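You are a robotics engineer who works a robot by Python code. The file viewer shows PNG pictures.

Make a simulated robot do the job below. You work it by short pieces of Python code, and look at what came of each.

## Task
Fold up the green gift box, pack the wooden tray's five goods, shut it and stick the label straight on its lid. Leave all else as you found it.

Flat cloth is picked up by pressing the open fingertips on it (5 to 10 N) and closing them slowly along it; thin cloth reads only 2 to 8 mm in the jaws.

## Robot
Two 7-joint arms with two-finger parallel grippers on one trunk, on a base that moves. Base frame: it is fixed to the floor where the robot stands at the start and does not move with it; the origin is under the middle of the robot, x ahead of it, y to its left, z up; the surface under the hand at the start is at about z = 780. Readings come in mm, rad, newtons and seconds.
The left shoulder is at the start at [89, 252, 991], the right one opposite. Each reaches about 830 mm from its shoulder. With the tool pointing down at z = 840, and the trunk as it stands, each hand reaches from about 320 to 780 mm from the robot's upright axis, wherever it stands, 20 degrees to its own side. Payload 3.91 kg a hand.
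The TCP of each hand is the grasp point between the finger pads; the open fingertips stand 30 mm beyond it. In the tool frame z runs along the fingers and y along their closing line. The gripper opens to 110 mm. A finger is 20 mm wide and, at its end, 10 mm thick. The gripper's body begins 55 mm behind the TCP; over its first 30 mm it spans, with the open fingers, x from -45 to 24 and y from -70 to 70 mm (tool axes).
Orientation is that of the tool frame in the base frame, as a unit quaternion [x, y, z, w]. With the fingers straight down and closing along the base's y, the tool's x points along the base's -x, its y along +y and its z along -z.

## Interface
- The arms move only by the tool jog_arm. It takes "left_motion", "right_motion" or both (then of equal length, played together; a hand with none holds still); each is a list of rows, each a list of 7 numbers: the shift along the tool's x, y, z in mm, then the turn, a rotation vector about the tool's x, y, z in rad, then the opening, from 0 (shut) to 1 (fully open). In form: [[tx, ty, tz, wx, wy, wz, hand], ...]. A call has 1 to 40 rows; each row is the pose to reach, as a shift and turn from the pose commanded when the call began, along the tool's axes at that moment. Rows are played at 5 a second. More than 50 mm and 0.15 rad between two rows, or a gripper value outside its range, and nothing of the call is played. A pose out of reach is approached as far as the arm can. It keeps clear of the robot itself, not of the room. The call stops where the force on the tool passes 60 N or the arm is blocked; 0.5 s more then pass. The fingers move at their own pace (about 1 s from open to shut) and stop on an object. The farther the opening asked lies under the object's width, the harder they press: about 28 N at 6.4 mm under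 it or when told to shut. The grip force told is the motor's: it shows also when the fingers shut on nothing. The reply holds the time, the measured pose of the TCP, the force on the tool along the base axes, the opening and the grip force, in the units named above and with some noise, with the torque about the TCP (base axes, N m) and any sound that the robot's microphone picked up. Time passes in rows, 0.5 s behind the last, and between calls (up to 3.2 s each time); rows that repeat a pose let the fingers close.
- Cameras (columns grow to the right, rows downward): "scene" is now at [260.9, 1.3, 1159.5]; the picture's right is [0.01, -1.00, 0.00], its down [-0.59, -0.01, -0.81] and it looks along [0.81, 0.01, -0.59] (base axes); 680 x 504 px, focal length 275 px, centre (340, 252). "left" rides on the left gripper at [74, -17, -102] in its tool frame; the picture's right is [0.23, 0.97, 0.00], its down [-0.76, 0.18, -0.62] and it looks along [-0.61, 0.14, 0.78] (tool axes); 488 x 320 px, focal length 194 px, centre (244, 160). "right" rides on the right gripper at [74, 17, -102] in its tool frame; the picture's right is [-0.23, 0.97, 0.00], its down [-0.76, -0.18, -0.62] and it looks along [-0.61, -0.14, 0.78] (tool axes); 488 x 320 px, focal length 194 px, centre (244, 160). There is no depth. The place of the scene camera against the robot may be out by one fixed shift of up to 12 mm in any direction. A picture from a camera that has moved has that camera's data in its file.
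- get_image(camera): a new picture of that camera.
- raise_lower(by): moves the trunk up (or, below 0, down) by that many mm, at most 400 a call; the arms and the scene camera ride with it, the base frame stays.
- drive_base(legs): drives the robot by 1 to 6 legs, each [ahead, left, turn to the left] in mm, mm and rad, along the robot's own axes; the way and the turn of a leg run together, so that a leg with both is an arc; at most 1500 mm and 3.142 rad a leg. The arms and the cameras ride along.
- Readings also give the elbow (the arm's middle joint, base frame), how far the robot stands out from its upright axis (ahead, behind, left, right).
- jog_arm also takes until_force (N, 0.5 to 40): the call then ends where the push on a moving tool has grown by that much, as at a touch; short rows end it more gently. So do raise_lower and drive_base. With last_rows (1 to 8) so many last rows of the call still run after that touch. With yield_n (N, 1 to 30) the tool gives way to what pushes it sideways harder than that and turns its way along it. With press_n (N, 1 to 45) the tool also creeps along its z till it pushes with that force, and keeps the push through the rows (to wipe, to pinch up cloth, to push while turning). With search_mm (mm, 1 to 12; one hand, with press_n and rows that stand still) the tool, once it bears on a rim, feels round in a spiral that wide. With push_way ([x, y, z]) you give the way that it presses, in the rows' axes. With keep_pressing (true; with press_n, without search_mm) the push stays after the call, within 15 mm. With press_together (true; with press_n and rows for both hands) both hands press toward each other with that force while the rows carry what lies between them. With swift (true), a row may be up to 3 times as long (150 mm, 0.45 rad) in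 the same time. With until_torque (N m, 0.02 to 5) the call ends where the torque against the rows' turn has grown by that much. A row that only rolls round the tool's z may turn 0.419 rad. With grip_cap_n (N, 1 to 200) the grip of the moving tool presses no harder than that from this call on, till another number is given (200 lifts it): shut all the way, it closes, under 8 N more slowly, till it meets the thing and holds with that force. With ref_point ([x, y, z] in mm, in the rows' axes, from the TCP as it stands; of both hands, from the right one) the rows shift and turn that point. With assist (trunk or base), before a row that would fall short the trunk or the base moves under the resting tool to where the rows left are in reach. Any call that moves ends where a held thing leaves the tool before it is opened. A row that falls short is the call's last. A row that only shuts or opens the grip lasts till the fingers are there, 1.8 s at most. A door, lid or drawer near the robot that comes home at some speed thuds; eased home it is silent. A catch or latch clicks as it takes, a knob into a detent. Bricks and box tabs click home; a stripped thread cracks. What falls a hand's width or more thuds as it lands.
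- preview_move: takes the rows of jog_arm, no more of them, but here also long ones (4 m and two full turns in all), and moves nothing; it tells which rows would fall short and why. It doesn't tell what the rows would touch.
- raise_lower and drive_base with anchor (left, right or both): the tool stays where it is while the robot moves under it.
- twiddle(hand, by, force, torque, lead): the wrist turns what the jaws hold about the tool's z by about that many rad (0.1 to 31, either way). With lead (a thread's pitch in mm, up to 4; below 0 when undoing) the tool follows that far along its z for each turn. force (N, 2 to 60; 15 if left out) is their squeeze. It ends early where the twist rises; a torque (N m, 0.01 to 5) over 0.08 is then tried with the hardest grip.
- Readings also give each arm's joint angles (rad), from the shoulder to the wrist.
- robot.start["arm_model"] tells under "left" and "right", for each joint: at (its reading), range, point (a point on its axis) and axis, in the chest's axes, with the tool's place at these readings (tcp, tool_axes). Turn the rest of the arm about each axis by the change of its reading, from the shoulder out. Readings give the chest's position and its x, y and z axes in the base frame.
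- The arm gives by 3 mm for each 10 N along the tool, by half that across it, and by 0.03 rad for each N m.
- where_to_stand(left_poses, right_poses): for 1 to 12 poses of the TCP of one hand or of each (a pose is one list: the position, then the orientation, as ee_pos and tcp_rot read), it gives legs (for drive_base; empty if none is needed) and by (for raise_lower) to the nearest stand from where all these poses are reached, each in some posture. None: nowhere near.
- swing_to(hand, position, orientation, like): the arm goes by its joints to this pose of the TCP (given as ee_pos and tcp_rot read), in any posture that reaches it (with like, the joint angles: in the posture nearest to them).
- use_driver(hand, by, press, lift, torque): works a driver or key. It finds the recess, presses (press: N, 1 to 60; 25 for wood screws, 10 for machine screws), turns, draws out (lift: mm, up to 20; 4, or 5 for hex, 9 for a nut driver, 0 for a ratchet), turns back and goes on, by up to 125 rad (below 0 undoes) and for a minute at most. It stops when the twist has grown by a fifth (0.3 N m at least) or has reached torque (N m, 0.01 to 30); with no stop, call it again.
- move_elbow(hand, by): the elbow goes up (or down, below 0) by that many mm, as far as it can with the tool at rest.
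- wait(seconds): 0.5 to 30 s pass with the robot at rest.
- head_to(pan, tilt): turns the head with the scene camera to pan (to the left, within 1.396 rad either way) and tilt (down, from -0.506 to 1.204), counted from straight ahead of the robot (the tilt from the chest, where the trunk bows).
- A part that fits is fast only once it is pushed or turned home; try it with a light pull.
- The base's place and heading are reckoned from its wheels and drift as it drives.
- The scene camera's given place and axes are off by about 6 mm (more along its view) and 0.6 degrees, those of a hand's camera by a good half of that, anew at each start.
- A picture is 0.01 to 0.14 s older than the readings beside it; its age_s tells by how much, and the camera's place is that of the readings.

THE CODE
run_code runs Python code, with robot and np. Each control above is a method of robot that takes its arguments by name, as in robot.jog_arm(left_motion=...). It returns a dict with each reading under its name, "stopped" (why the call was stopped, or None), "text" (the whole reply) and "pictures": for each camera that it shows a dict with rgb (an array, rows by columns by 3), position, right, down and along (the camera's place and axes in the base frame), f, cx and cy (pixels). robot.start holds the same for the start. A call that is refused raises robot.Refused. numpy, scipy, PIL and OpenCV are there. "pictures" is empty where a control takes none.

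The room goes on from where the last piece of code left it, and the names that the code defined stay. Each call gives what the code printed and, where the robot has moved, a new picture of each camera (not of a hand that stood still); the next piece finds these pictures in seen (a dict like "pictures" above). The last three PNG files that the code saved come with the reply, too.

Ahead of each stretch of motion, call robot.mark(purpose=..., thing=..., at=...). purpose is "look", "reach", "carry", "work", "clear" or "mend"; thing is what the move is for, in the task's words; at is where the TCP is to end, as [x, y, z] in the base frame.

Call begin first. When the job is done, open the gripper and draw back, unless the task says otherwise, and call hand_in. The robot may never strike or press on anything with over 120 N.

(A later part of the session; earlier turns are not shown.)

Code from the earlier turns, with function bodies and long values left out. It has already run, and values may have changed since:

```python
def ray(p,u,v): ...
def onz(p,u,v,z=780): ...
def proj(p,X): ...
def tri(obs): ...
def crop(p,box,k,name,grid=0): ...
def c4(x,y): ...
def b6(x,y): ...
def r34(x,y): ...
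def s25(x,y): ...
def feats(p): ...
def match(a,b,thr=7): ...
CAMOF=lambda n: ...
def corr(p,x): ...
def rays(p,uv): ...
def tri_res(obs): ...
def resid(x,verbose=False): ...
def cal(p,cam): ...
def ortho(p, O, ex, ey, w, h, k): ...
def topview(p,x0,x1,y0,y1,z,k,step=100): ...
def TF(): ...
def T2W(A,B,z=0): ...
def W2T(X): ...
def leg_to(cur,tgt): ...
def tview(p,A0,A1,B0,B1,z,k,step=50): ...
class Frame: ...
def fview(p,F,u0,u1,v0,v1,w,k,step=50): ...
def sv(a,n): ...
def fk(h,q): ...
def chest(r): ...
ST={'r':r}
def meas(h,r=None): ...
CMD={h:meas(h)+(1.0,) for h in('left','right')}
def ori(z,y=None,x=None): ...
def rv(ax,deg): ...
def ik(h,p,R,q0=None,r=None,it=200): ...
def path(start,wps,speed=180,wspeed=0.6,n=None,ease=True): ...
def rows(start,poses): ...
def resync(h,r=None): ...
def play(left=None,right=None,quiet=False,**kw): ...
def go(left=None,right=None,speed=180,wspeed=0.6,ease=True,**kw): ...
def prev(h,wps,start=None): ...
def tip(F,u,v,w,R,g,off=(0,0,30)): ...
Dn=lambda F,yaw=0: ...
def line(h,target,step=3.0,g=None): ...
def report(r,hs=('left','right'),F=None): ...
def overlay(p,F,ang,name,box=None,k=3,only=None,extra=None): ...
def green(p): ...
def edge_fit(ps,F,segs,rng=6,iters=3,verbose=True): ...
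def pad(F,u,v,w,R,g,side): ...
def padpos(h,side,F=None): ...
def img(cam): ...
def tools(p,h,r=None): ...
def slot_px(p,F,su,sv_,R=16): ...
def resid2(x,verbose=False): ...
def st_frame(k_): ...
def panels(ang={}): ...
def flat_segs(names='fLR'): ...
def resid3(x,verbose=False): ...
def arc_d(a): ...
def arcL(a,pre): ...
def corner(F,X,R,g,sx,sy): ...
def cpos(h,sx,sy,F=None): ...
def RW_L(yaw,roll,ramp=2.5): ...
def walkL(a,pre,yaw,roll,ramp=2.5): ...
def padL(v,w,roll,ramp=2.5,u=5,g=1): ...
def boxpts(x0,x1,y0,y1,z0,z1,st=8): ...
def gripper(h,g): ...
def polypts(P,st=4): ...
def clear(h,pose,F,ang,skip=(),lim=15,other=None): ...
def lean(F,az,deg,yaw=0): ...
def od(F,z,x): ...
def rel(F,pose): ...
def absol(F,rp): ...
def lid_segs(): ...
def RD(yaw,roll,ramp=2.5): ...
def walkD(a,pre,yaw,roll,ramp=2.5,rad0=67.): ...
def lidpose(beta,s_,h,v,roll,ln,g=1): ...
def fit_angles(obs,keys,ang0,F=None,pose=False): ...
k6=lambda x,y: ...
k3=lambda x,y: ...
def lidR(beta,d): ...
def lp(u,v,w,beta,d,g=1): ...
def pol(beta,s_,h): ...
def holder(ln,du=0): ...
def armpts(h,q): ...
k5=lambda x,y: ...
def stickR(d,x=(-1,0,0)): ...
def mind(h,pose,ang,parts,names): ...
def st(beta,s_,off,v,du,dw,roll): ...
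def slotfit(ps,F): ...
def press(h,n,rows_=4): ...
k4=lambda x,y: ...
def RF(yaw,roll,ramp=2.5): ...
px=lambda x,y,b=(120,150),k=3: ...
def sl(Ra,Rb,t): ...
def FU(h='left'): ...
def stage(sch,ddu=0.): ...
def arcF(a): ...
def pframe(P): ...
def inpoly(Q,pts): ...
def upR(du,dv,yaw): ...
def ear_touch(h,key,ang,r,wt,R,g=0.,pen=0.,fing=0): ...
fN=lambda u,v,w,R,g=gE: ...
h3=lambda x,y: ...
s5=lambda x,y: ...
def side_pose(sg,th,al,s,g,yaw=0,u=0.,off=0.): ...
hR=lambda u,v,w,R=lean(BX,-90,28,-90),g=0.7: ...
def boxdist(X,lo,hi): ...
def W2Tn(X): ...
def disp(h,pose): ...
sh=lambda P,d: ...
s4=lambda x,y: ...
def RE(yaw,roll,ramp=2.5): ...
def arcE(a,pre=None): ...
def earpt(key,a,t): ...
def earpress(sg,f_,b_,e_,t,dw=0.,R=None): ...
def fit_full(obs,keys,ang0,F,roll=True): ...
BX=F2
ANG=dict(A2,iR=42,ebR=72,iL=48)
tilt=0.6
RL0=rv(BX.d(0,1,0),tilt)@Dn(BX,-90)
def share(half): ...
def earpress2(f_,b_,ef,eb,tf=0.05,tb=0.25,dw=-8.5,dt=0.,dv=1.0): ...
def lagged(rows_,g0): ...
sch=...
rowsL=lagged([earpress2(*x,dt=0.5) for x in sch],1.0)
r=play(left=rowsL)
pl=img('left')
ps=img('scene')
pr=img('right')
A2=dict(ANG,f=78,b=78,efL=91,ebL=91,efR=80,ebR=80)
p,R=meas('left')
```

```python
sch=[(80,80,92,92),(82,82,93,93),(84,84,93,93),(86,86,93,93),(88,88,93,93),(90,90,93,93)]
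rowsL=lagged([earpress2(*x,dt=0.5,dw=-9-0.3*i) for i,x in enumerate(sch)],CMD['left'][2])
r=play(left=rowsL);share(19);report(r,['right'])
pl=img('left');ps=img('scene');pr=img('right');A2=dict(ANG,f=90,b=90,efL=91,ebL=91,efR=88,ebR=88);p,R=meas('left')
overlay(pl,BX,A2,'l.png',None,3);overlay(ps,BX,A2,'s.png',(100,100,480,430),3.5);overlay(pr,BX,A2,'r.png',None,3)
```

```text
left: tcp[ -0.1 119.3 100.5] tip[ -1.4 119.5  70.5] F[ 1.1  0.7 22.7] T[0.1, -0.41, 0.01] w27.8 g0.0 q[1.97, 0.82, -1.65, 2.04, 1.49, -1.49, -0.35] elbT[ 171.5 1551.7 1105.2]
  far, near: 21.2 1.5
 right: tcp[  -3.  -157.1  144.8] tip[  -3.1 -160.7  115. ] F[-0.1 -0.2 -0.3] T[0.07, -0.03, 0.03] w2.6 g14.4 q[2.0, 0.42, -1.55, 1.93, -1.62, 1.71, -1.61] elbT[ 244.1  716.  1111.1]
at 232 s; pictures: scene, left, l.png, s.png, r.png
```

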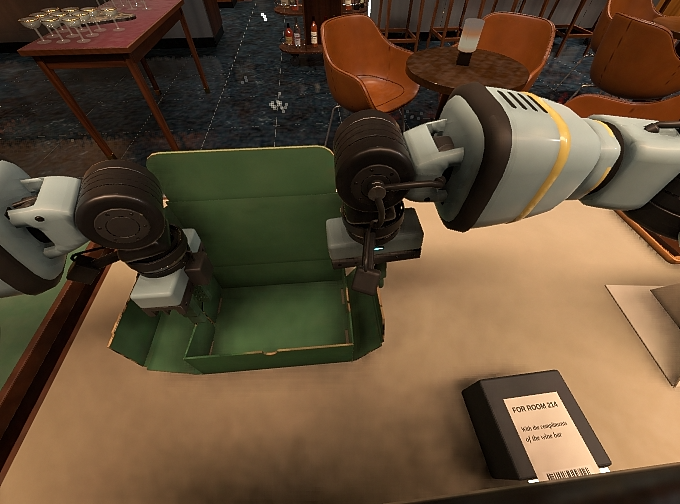

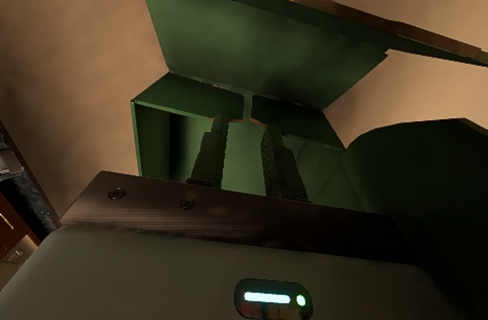

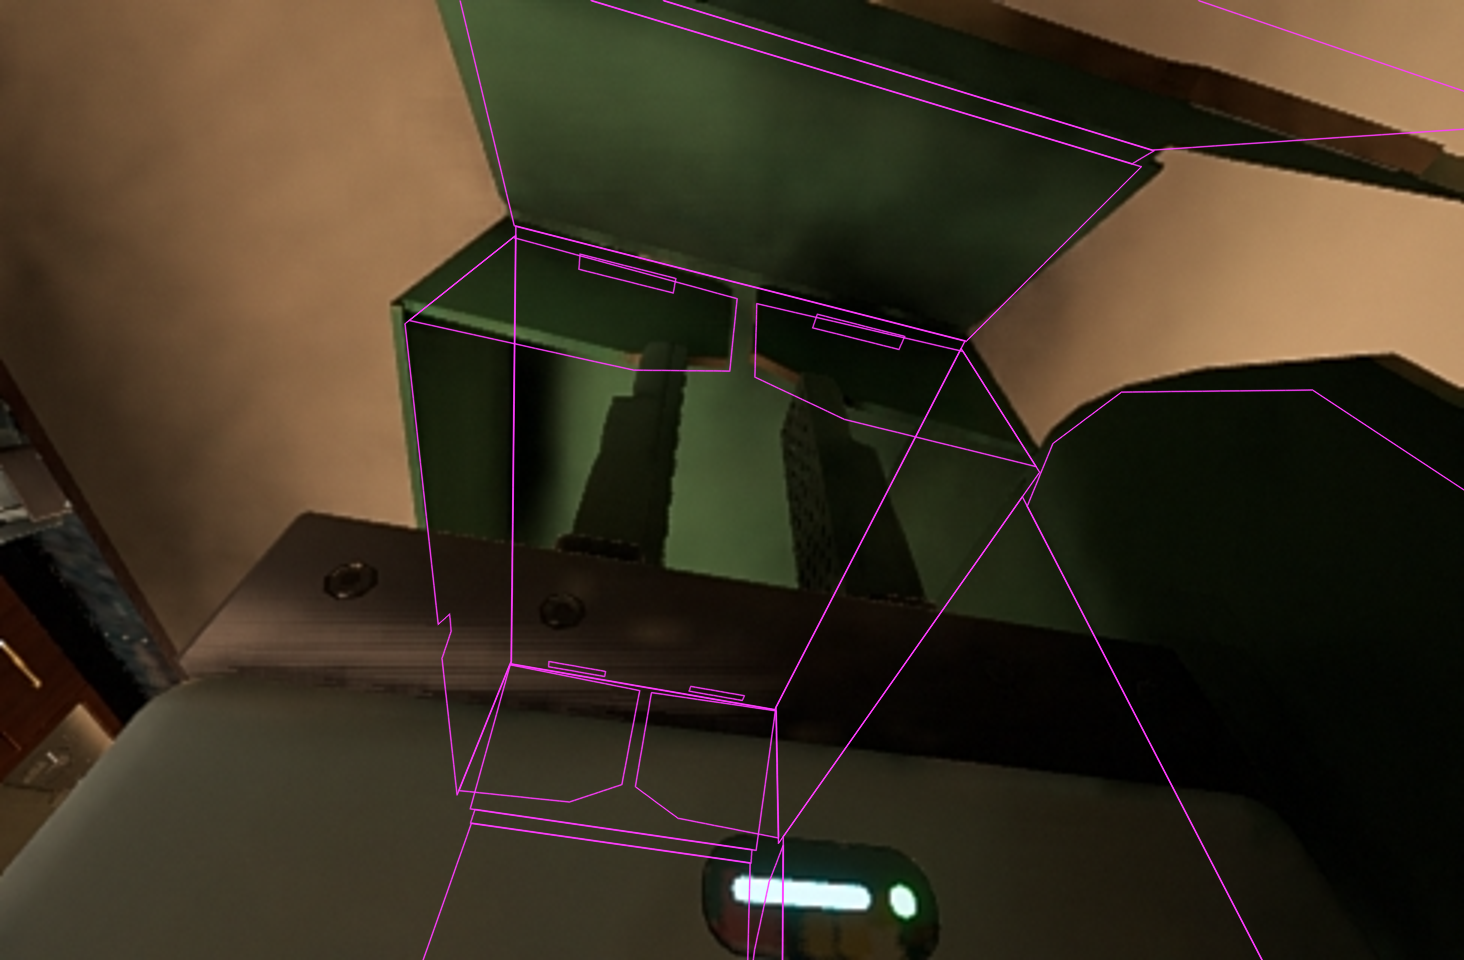

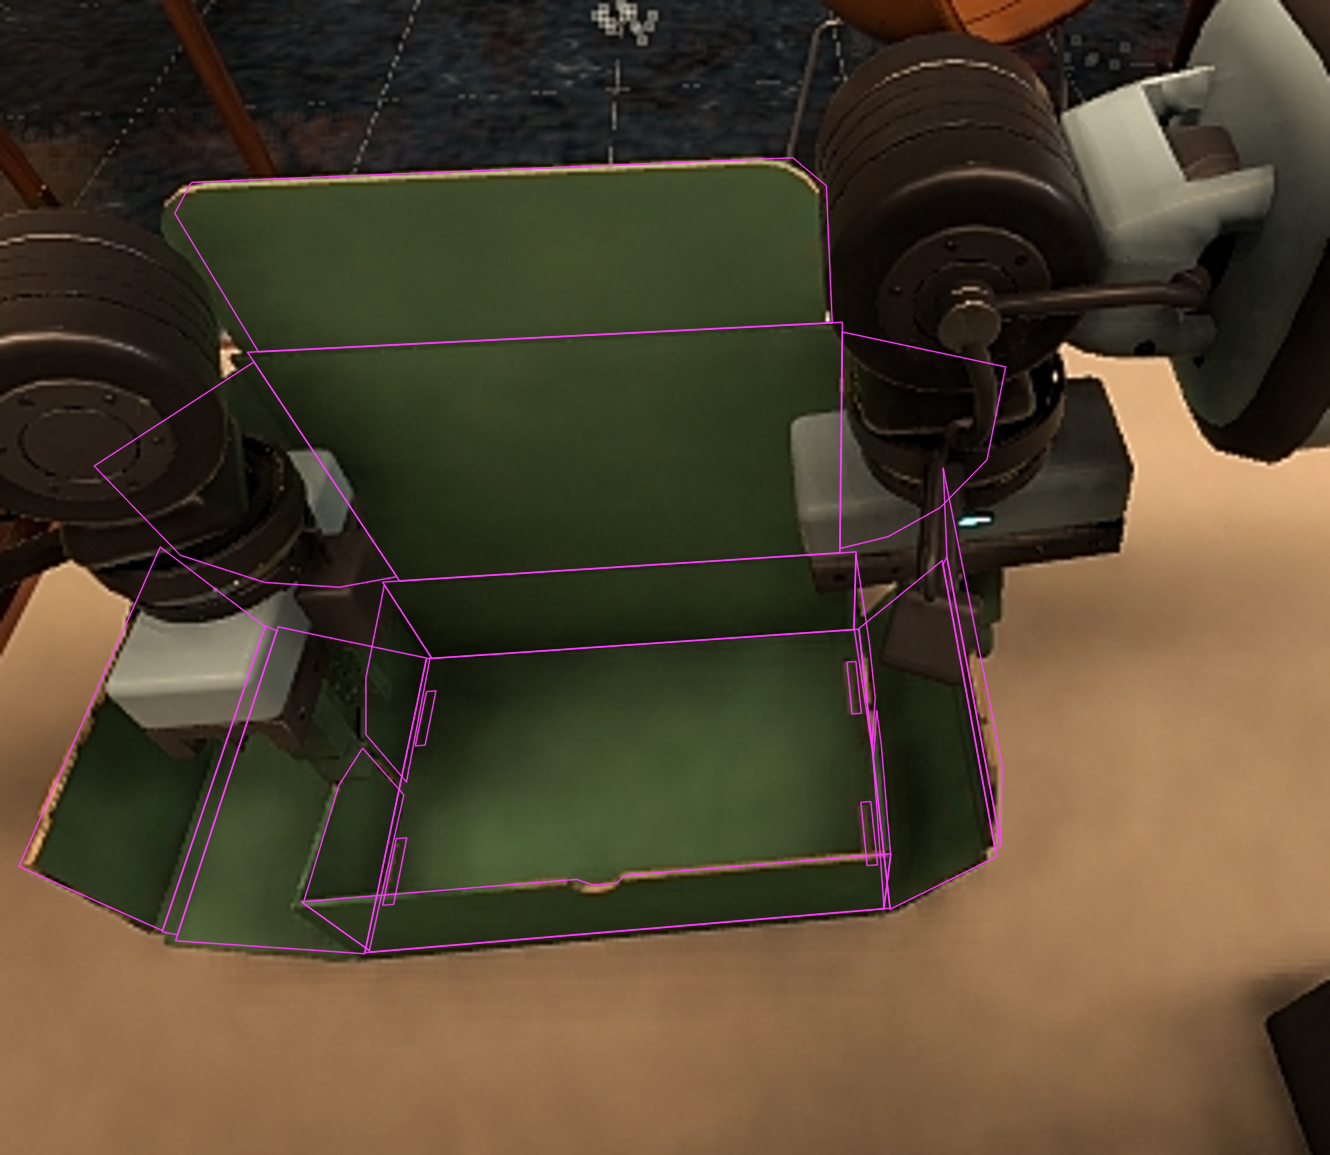

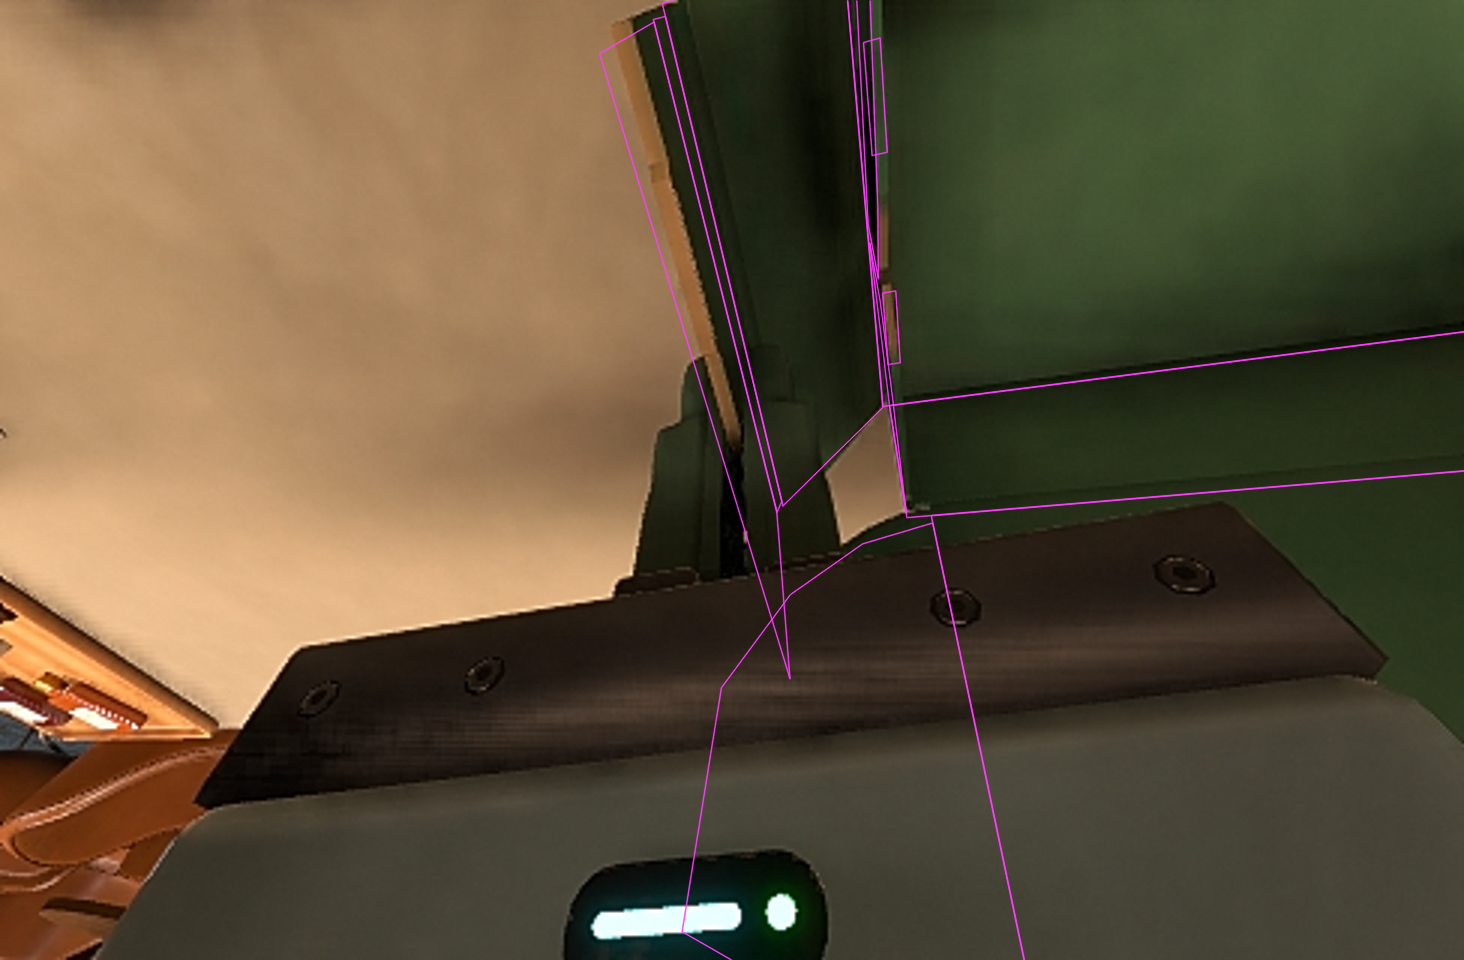

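```python
BX=Frame(BX.p(0,1.5),BX.yaw)
ANG.update(f=90,b=90,efL=90,ebL=90,efR=90,ebR=90)
def roll_pose(sg,th,al,r,lam,op=None,gap=0.,u=0.,pen=0.,yaw=0):
    """inner fingertip on the inner wall r from the spine; outer pad at the outer wall (if op is None)"""
    d=lambda a:np.array([sg*np.cos(np.radians(a)),np.sin(np.radians(a))])      # (v,w)
    Hh=np.array([sg*124.5,2.])+76.5*d(th)+6.5*d((th+al)/2);n=d(al-90)           # n: outer face normal
    yin=np.array([-sg*np.cos(np.radians(lam)),np.sin(np.radians(lam))])         # from outer to inner finger
    E=Hh+r*d(al)+(1.5-pen)*n                                                    # pad-side tip edge
    if yin@n<0: E=E-10*(yin@n)*n
    if op is None: op=(-sg*(E[0]-sg*(126+gap)))/np.cos(np.radians(lam))
    C=E-yin*op/2
    return tip(BX,u,C[0],C[1],lean(BX,90*sg,lam,yaw),float(np.clip(op/110,0,1)))
def Aside(n,th,al): return {'o'+n:th,'i'+n:al-th}
SCH=[(42,80,50,25,62),(54,98,50,25,62),(66,118,49,25,62),(78,136,48,24,62),(87,151,48,23,62),(90,165,49,22,62),(90,180,50,20,None),(90,195,51,18,None),(90,210,52,15,None),(90,225,53,12,None),(90,240,55,8,None),(90,252,57,4,None)]
hL=meas('left')+(0.25,)
for th,al,r_,lam,op in SCH:
    P=roll_pose(-1,th,al,r_,lam,op,gap=0.5);print(th,al,BX.inv(P[0]+30*P[1][:,2]),round(P[2]*110,1),clear('right',P,BX,dict(ANG,**Aside('R',th,al)),lim=11,other=hL))
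P1=roll_pose(-1,42,80,50,25,62);pR,RR,_=CMD['right']
fI=lambda v,w,lam,op:tip(BX,0,v,w,lean(BX,-90,lam,0),op/110,off=(0,op/2+5,30))
wR=[(pR+BX.d(0,-4,22),lean(BX,-90,-3,0),0.45),fI(-150,160,8,62),fI(-205,152,20,62),fI(-218,122,25,62),fI(-208,104,25,62)]
rowsR=path(CMD['right'],wR,speed=120)
for i,r_ in enumerate(rowsR): print(i,BX.inv(r_[0]+r_[1]@np.array([0,r_[2]*55+5,30])),round(r_[2]*110),clear('right',r_,BX,dict(ANG,oR=46,iR=40),lim=14))
prev('right',rowsR+[roll_pose(-1,*x,gap=.5) for x in SCH[1:]])
```

```text
42 80 [  -0.  -232.3   93.1] 62.0 ['f+/iR:2', 'hand:272']
54 98 [  -0. -202.  108.] 62.0 ['f+/iR:2', 'hand:240']
66 118 [  -0.  -167.1  112.1] 62.0 ['f+/iR:2', 'hand:205']
78 136 [   0.  -135.7  107.3] 62.0 ['f+/iR:2', 'hand:174']
87 151 [   0.  -113.1   97.5] 62.0 ['f+/iR:2', 'hand:154']
90 165 [  -0.  -102.3   86.2] 62.0 ['f-/oR:7', 'f-/sR:8', 'f+/iR:2', 'hand:145']
90 180 [ -0.  -98.2  74.3] 60.2 ['f-/efR:5', 'f-/ebR:5', 'f-/oR:3', 'f-/sR:7', 'f+/iR:2', 'hand:140']
90 195 [ -0.  -98.1  61.5] 59.7 ['f-/efR:5', 'f-/ebR:5', 'f-/oR:3', 'f-/sR:10', 'f+/iR:2', 'hand:137']
90 210 [  0.  -99.8  49.9] 55.3 ['f-/efR:5', 'f-/ebR:5', 'f-/oR:2', 'f+/iR:2', 'hand:134']
90 225 [   0.  -103.2   39.6] 47.6 ['f-/efR:5', 'f-/ebR:5', 'f-/oR:2', 'f+/iR:2', 'hand:134']
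90 240 [   0.  -108.    30.7] 37.4 ['f-/efR:5', 'f-/ebR:5', 'f-/oR:3', 'f-/sR:9', 'f+/iR:2', 'hand:133']
90 252 [   0.  -112.8   24.8] 27.5 ['f-/efR:5', 'f-/ebR:5', 'f-/oR:3', 'f-/sR:7', 'f+/iR:2', 'hand:128']
0 [  -0.9 -141.2  129. ] 31 ['f-/iR:2']
1 [  -0.7 -134.9  143.5] 53 ['f-/iR:9']
2 [  -0.1 -146.1  157.7] 60 []
3 [   0.1 -165.1  160.7] 62 []
4 [   0.1 -190.   157.3] 62 []
5 [   0.  -206.7  150.5] 62 []
6 [   0.  -216.3  132.7] 62 []
7 [   0.  -216.8  116.3] 62 []
8 [  -0. -208.  104.] 62 []
right every row is in reach
at 232 s; pictures: scene
```

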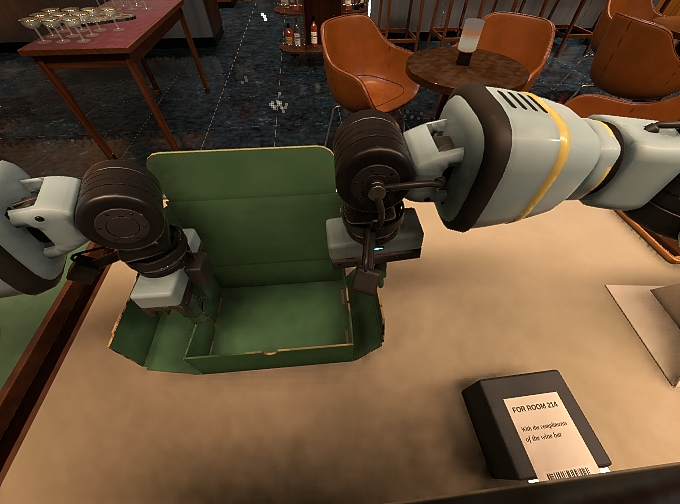

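```python
robot.mark(purpose='reach',thing='right inner wall, from outside',at=list(wR[-1][0]))
r=play(right=[(pR,RR,0.2)]+path((pR,RR,0.25),wR,speed=120),grip_cap_n=200)
pr=img('right');overlay(pr,BX,dict(ANG,oR=45,iR=40),'r0.png',None,2)
robot.mark(purpose='work',thing='roll the right inner wall over the ears',at=list(roll_pose(-1,90,252,57,4)[0]))
r=go(right=[roll_pose(-1,*x,gap=.5) for x in SCH[:6]],speed=75);report(r,['left'])
pr=img('right');ps=img('scene');A2=dict(ANG,**Aside('R',90,165))
overlay(pr,BX,A2,'r.png',None,3);overlay(ps,BX,A2,'s.png',(150,200,430,400),5)
```

```text
right: tcp[  -2.2 -253.5  116.5] tip[  -2.2 -240.7   89.4] F[ 0.4 -0.1  0.4] T[-0.01, 0.03, 0.06] w61.5 g0.1 q[1.7, 1.0, -1.35, 2.12, -1.57, 1.21, -2.06] elbT[ 127.2  558.6 1064.9]
  !! off right 3.3 0.01
 right: tcp[  -1.8 -113.6  116.7] tip[  -1.7 -102.1   89. ] F[-0.5 -1.5  1.9] T[0.05, -0.0, -0.01] w61.3 g0.1 q[1.77, 0.56, -1.43, 2.01, -1.74, 1.27, -1.71] elbT[ 218.3  671.1 1051.1]
 left: tcp[ -0.3 117.9 100.4] tip[ -1.5 118.2  70.4] F[ 0.4  0.7 21.2] T[0.13, -0.36, -0.02] w27.4 g0.0 q[1.96, 0.82, -1.66, 2.04, 1.48, -1.48, -0.35] elbT[ 168.8 1549.8 1104.1]
at 239 s; pictures: scene, right, r0.png, r.png, s.png
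```

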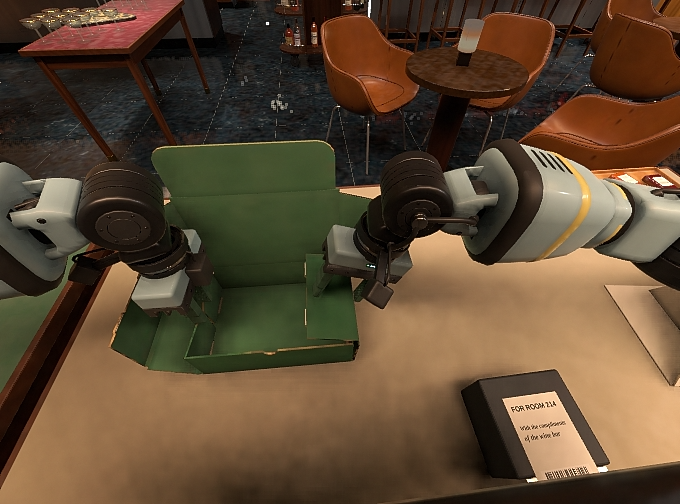

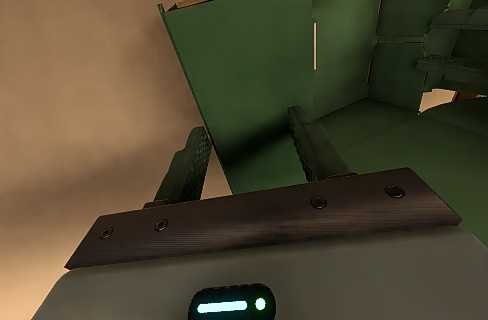

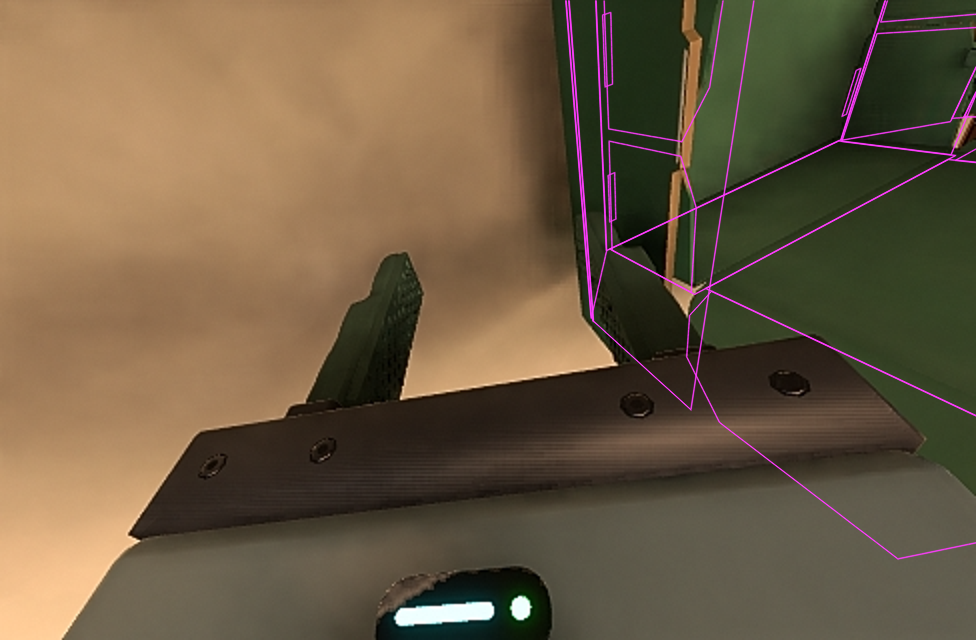

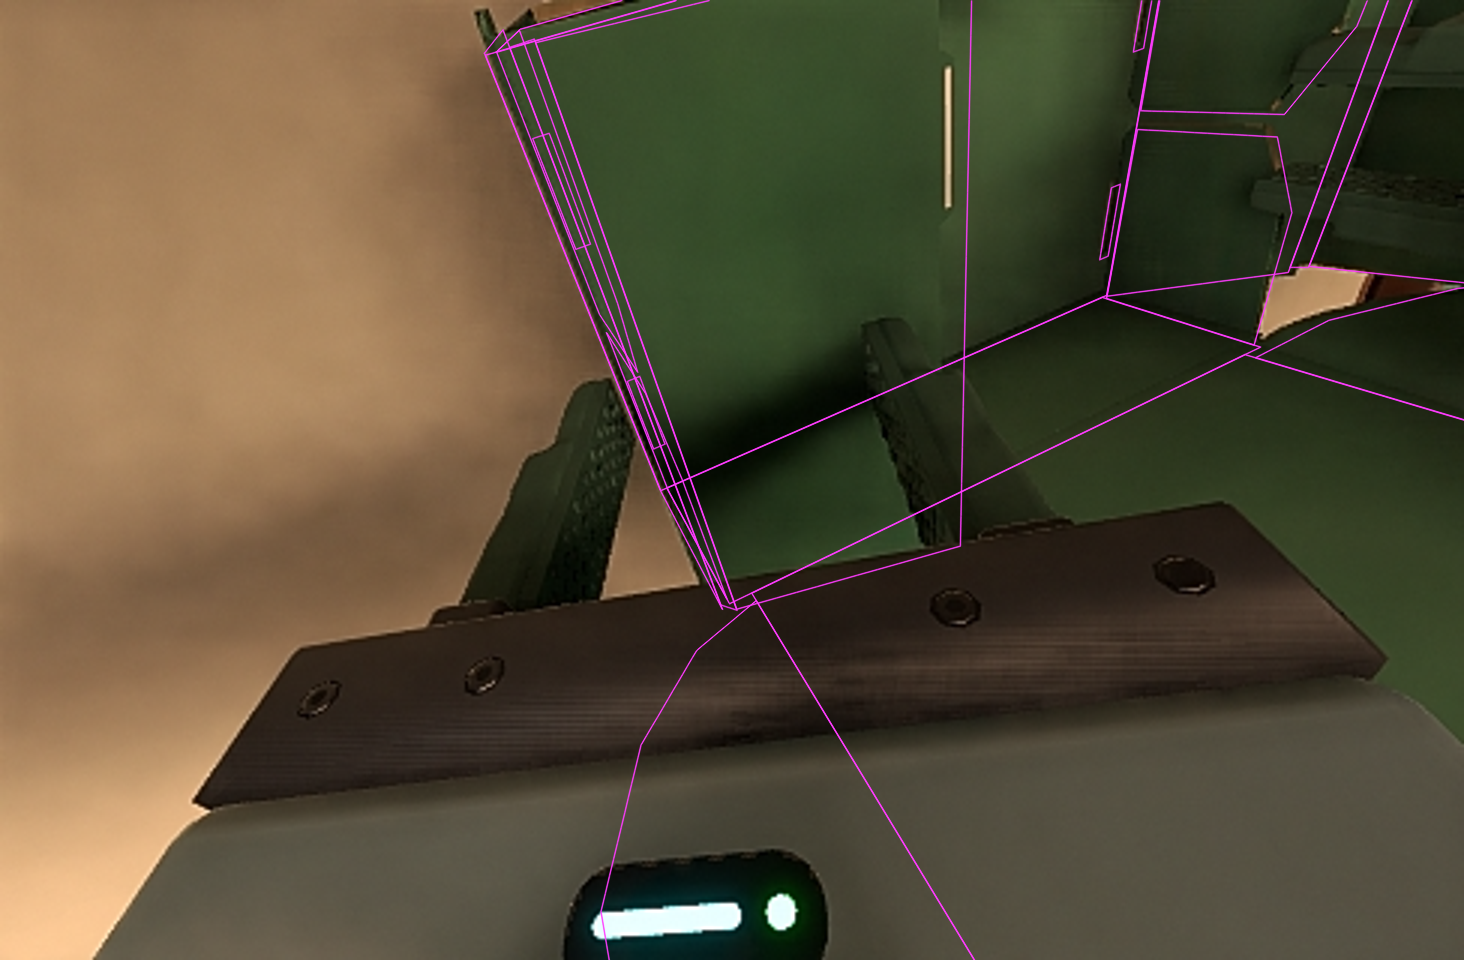

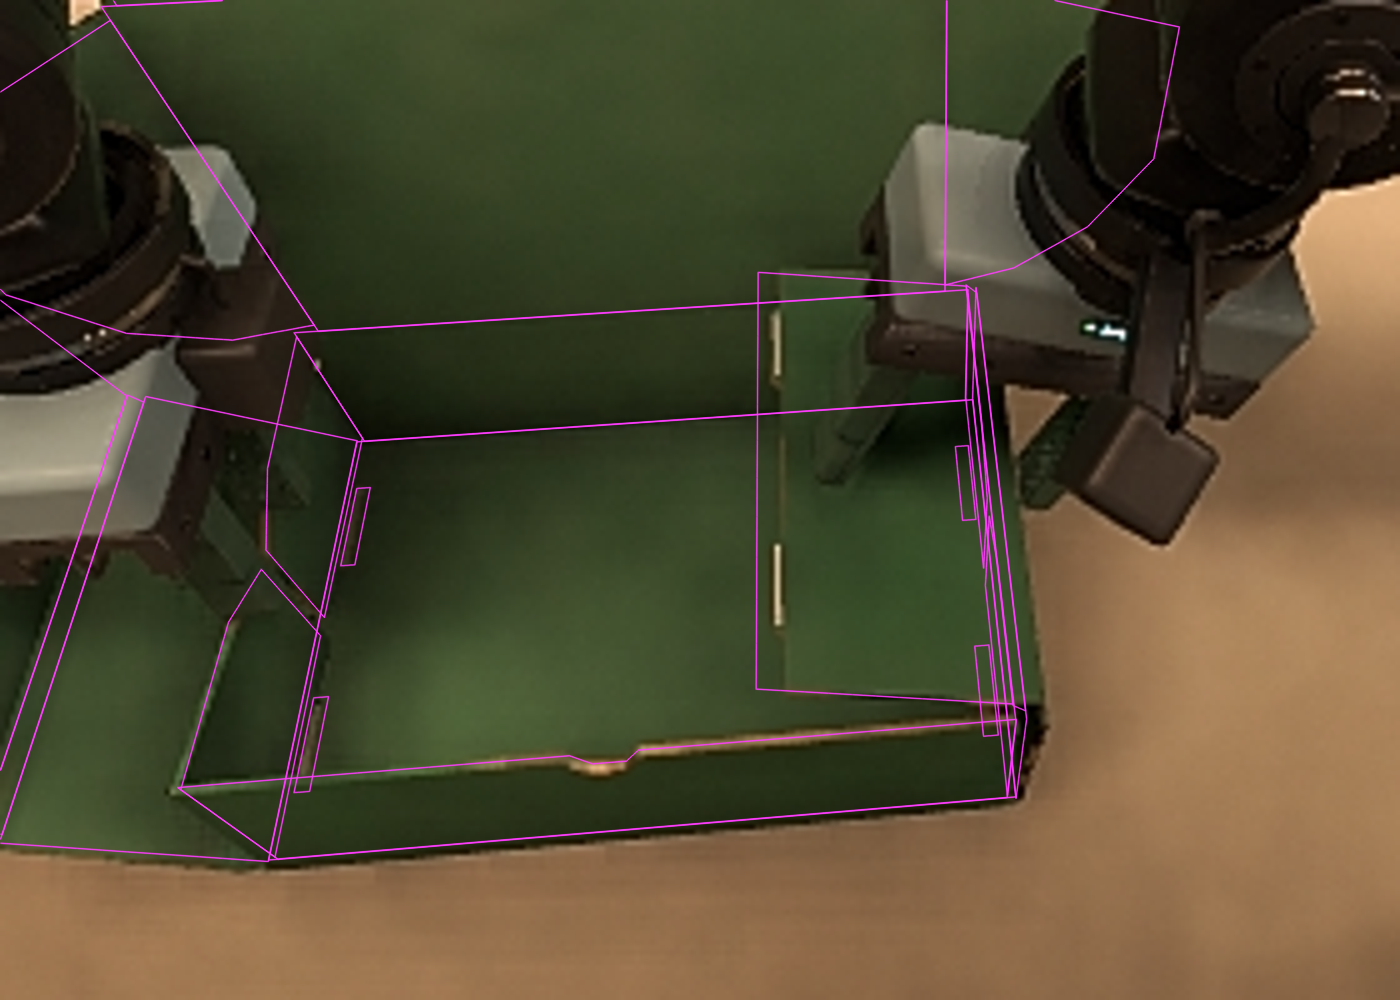

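```python
S2=[(88,170,50,22,70,0),(88,182,50,21,70,0),(89,194,51,19,None,4),(90,206,52,16,None,1),(90,218,53,13,None,0),(90,229,54,11,None,0),(90,239,55,8,None,0),(90,247,56,6,None,0)]
wps=[roll_pose(-1,th,al,r_,lam,op,gap=gp) for th,al,r_,lam,op,gp in S2]
print([(BX.inv(P[0]).round(1).tolist(),round(P[2]*110)) for P in wps])
r=play(right=lagged(wps,CMD['right'][2]));report(r,['left'])
pr=img('right');ps=img('scene');pl=img('left');A2=dict(ANG,**Aside('R',90,247))
overlay(pr,BX,A2,'r.png',None,3);overlay(ps,BX,A2,'s.png',(150,200,430,400),5)
```

```text
[([0.0, -117.8, 108.4], 70), ([-0.0, -116.0, 98.3], 70), ([0.0, -110.2, 89.8], 63), ([-0.0, -107.6, 81.4], 58), ([0.0, -107.7, 73.4], 51), ([-0.0, -109.7, 66.2], 45), ([0.0, -111.5, 60.9], 38), ([-0.0, -113.6, 57.0], 31)]
 right: tcp[  -1.7 -112.    57.5] tip[  -1.8 -109.    27.7] F[0.8 3.8 2.1] T[0.05, -0.01, 0.0] w33.2 g5.1 q[1.78, 0.4, -1.58, 1.87, -1.83, 1.44, -1.65] elbT[ 235.8  724.4 1047.7]
 left: tcp[ -0.1 118.1  99.8] tip[ -1.1 118.3  69.8] F[ 0.5 -0.1 22.6] T[0.11, -0.41, -0.03] w27.8 g0.1 q[1.96, 0.82, -1.66, 2.04, 1.48, -1.48, -0.35] elbT[ 168.8 1549.8 1104.1]
at 241 s; pictures: scene, right, r.png, s.png
```

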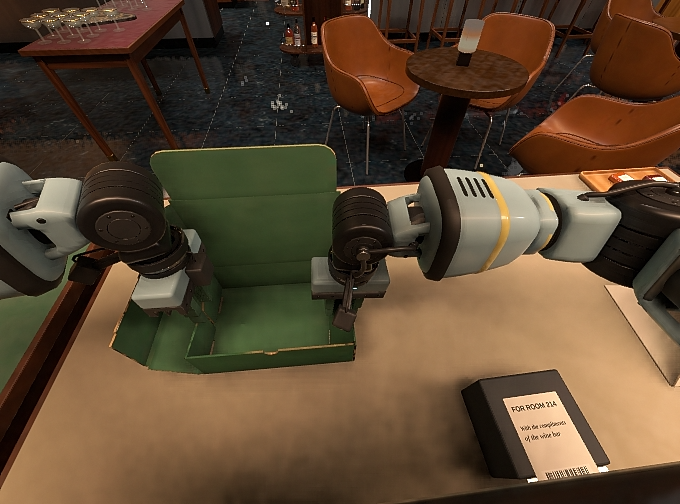

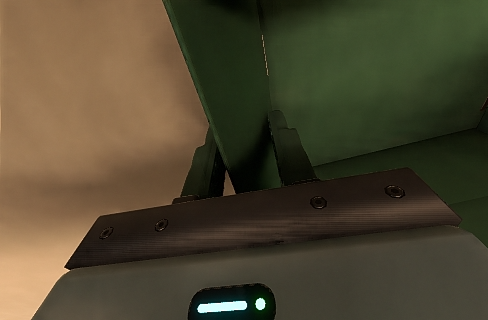

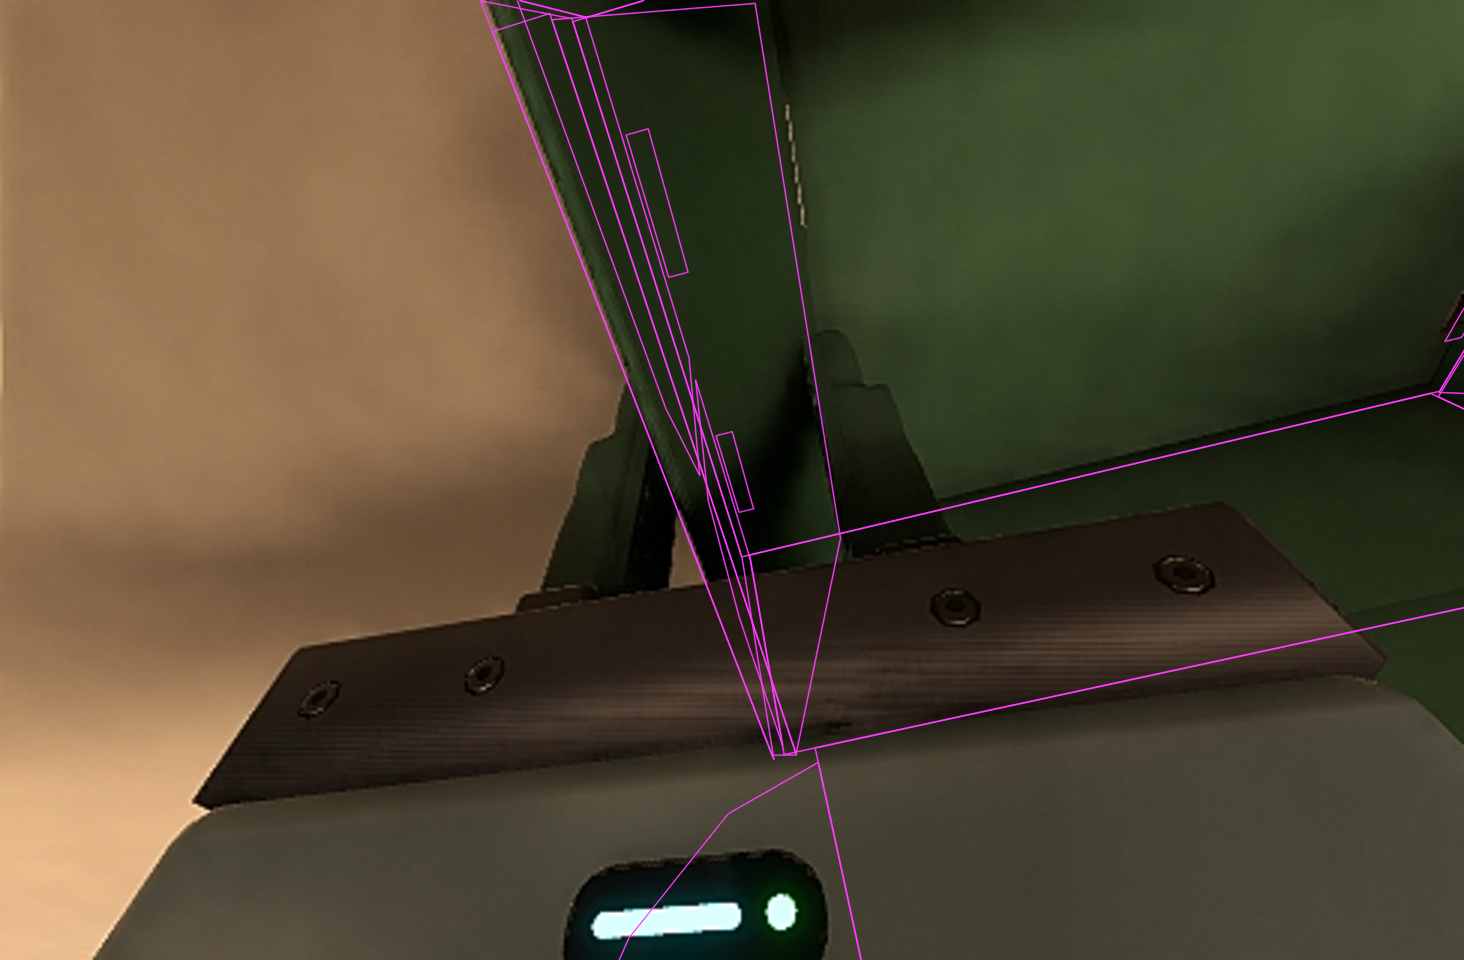

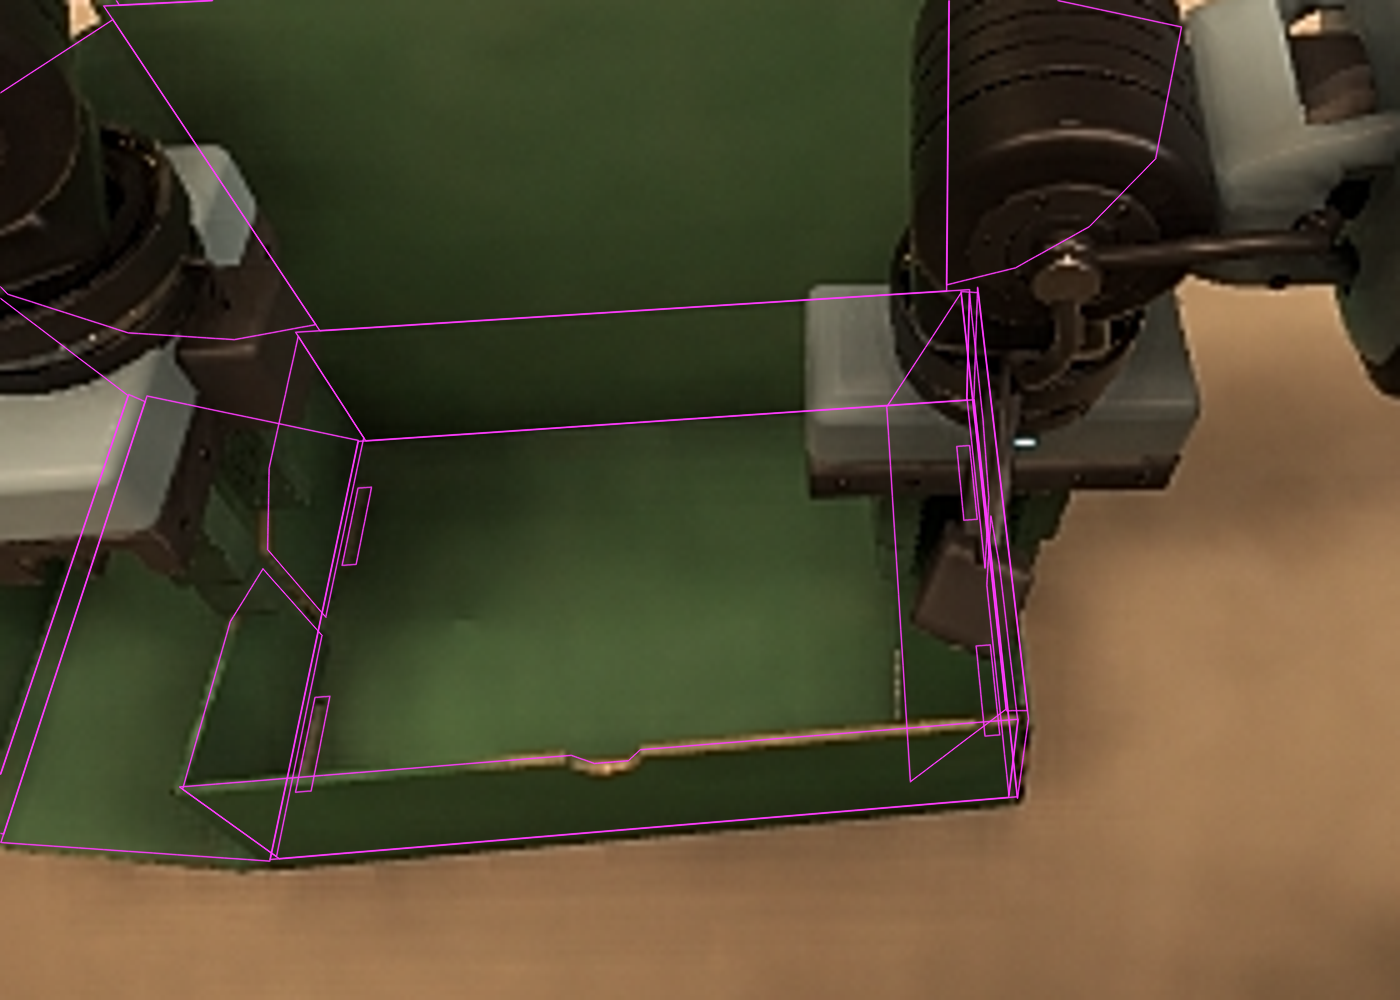

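```python
S3=[(90,253,57,4,None,0),(90,259,58,2,None,0),(90,264,58,1,None,0),(90,270,58,0,None,0)]
wps=[roll_pose(-1,th,al,r_,lam,op,gap=gp) for th,al,r_,lam,op,gp in S3]
rowsR=lagged(wps,CMD['right'][2]);rowsR+=[(rowsR[-1][0],rowsR[-1][1],0.0)]
print([(BX.inv(P[0]).round(1).tolist(),round(P[2]*110)) for P in rowsR])
r=play(right=rowsR);report(r,['left']);print([l for l in r['text'].split('\n') if 'sound' in l or 'click' in l])
pr=img('right');ps=img('scene');pl=img('left');A2=dict(ANG,**Aside('R',90,270))
overlay(pr,BX,None,'r.png',None,3);overlay(ps,BX,None,'s.png',(150,200,430,400),5)
```

```text
[([-0.0, -115.1, 54.4], 31), ([0.0, -116.8, 52.1], 26), ([0.0, -118.8, 51.2], 21), ([0.0, -121.3, 50.5], 16), ([0.0, -121.3, 50.5], 10), ([0.0, -121.3, 50.5], 0)]
 right: tcp[  -1.4 -120.8   51.5] tip[  -1.5 -120.8   21.5] F[-2.   0.9  4.8] T[0.23, -0.03, -0.07] w9.7 g24.9 q[1.81, 0.36, -1.63, 1.84, -1.82, 1.5, -1.64] elbT[ 241.8  735.9 1051.3]
  >> ['left_mean force: [1.26, 0.45, 20.79]', 'right_mean force: [-1.41, 3.33, 4.11]']
 left: tcp[ -0.  118.   99.8] tip[ -1.1 118.2  69.8] F[ 1.6  1.2 19.8] T[0.15, -0.43, 0.02] w27.8 g0.2 q[1.96, 0.82, -1.66, 2.04, 1.48, -1.48, -0.35] elbT[ 168.9 1551.  1105.4]
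  >> ['left_mean force: [1.26, 0.45, 20.79]', 'right_mean force: [-1.41, 3.33, 4.11]']
[]
at 243 s; pictures: scene, right, r.png, s.png
```

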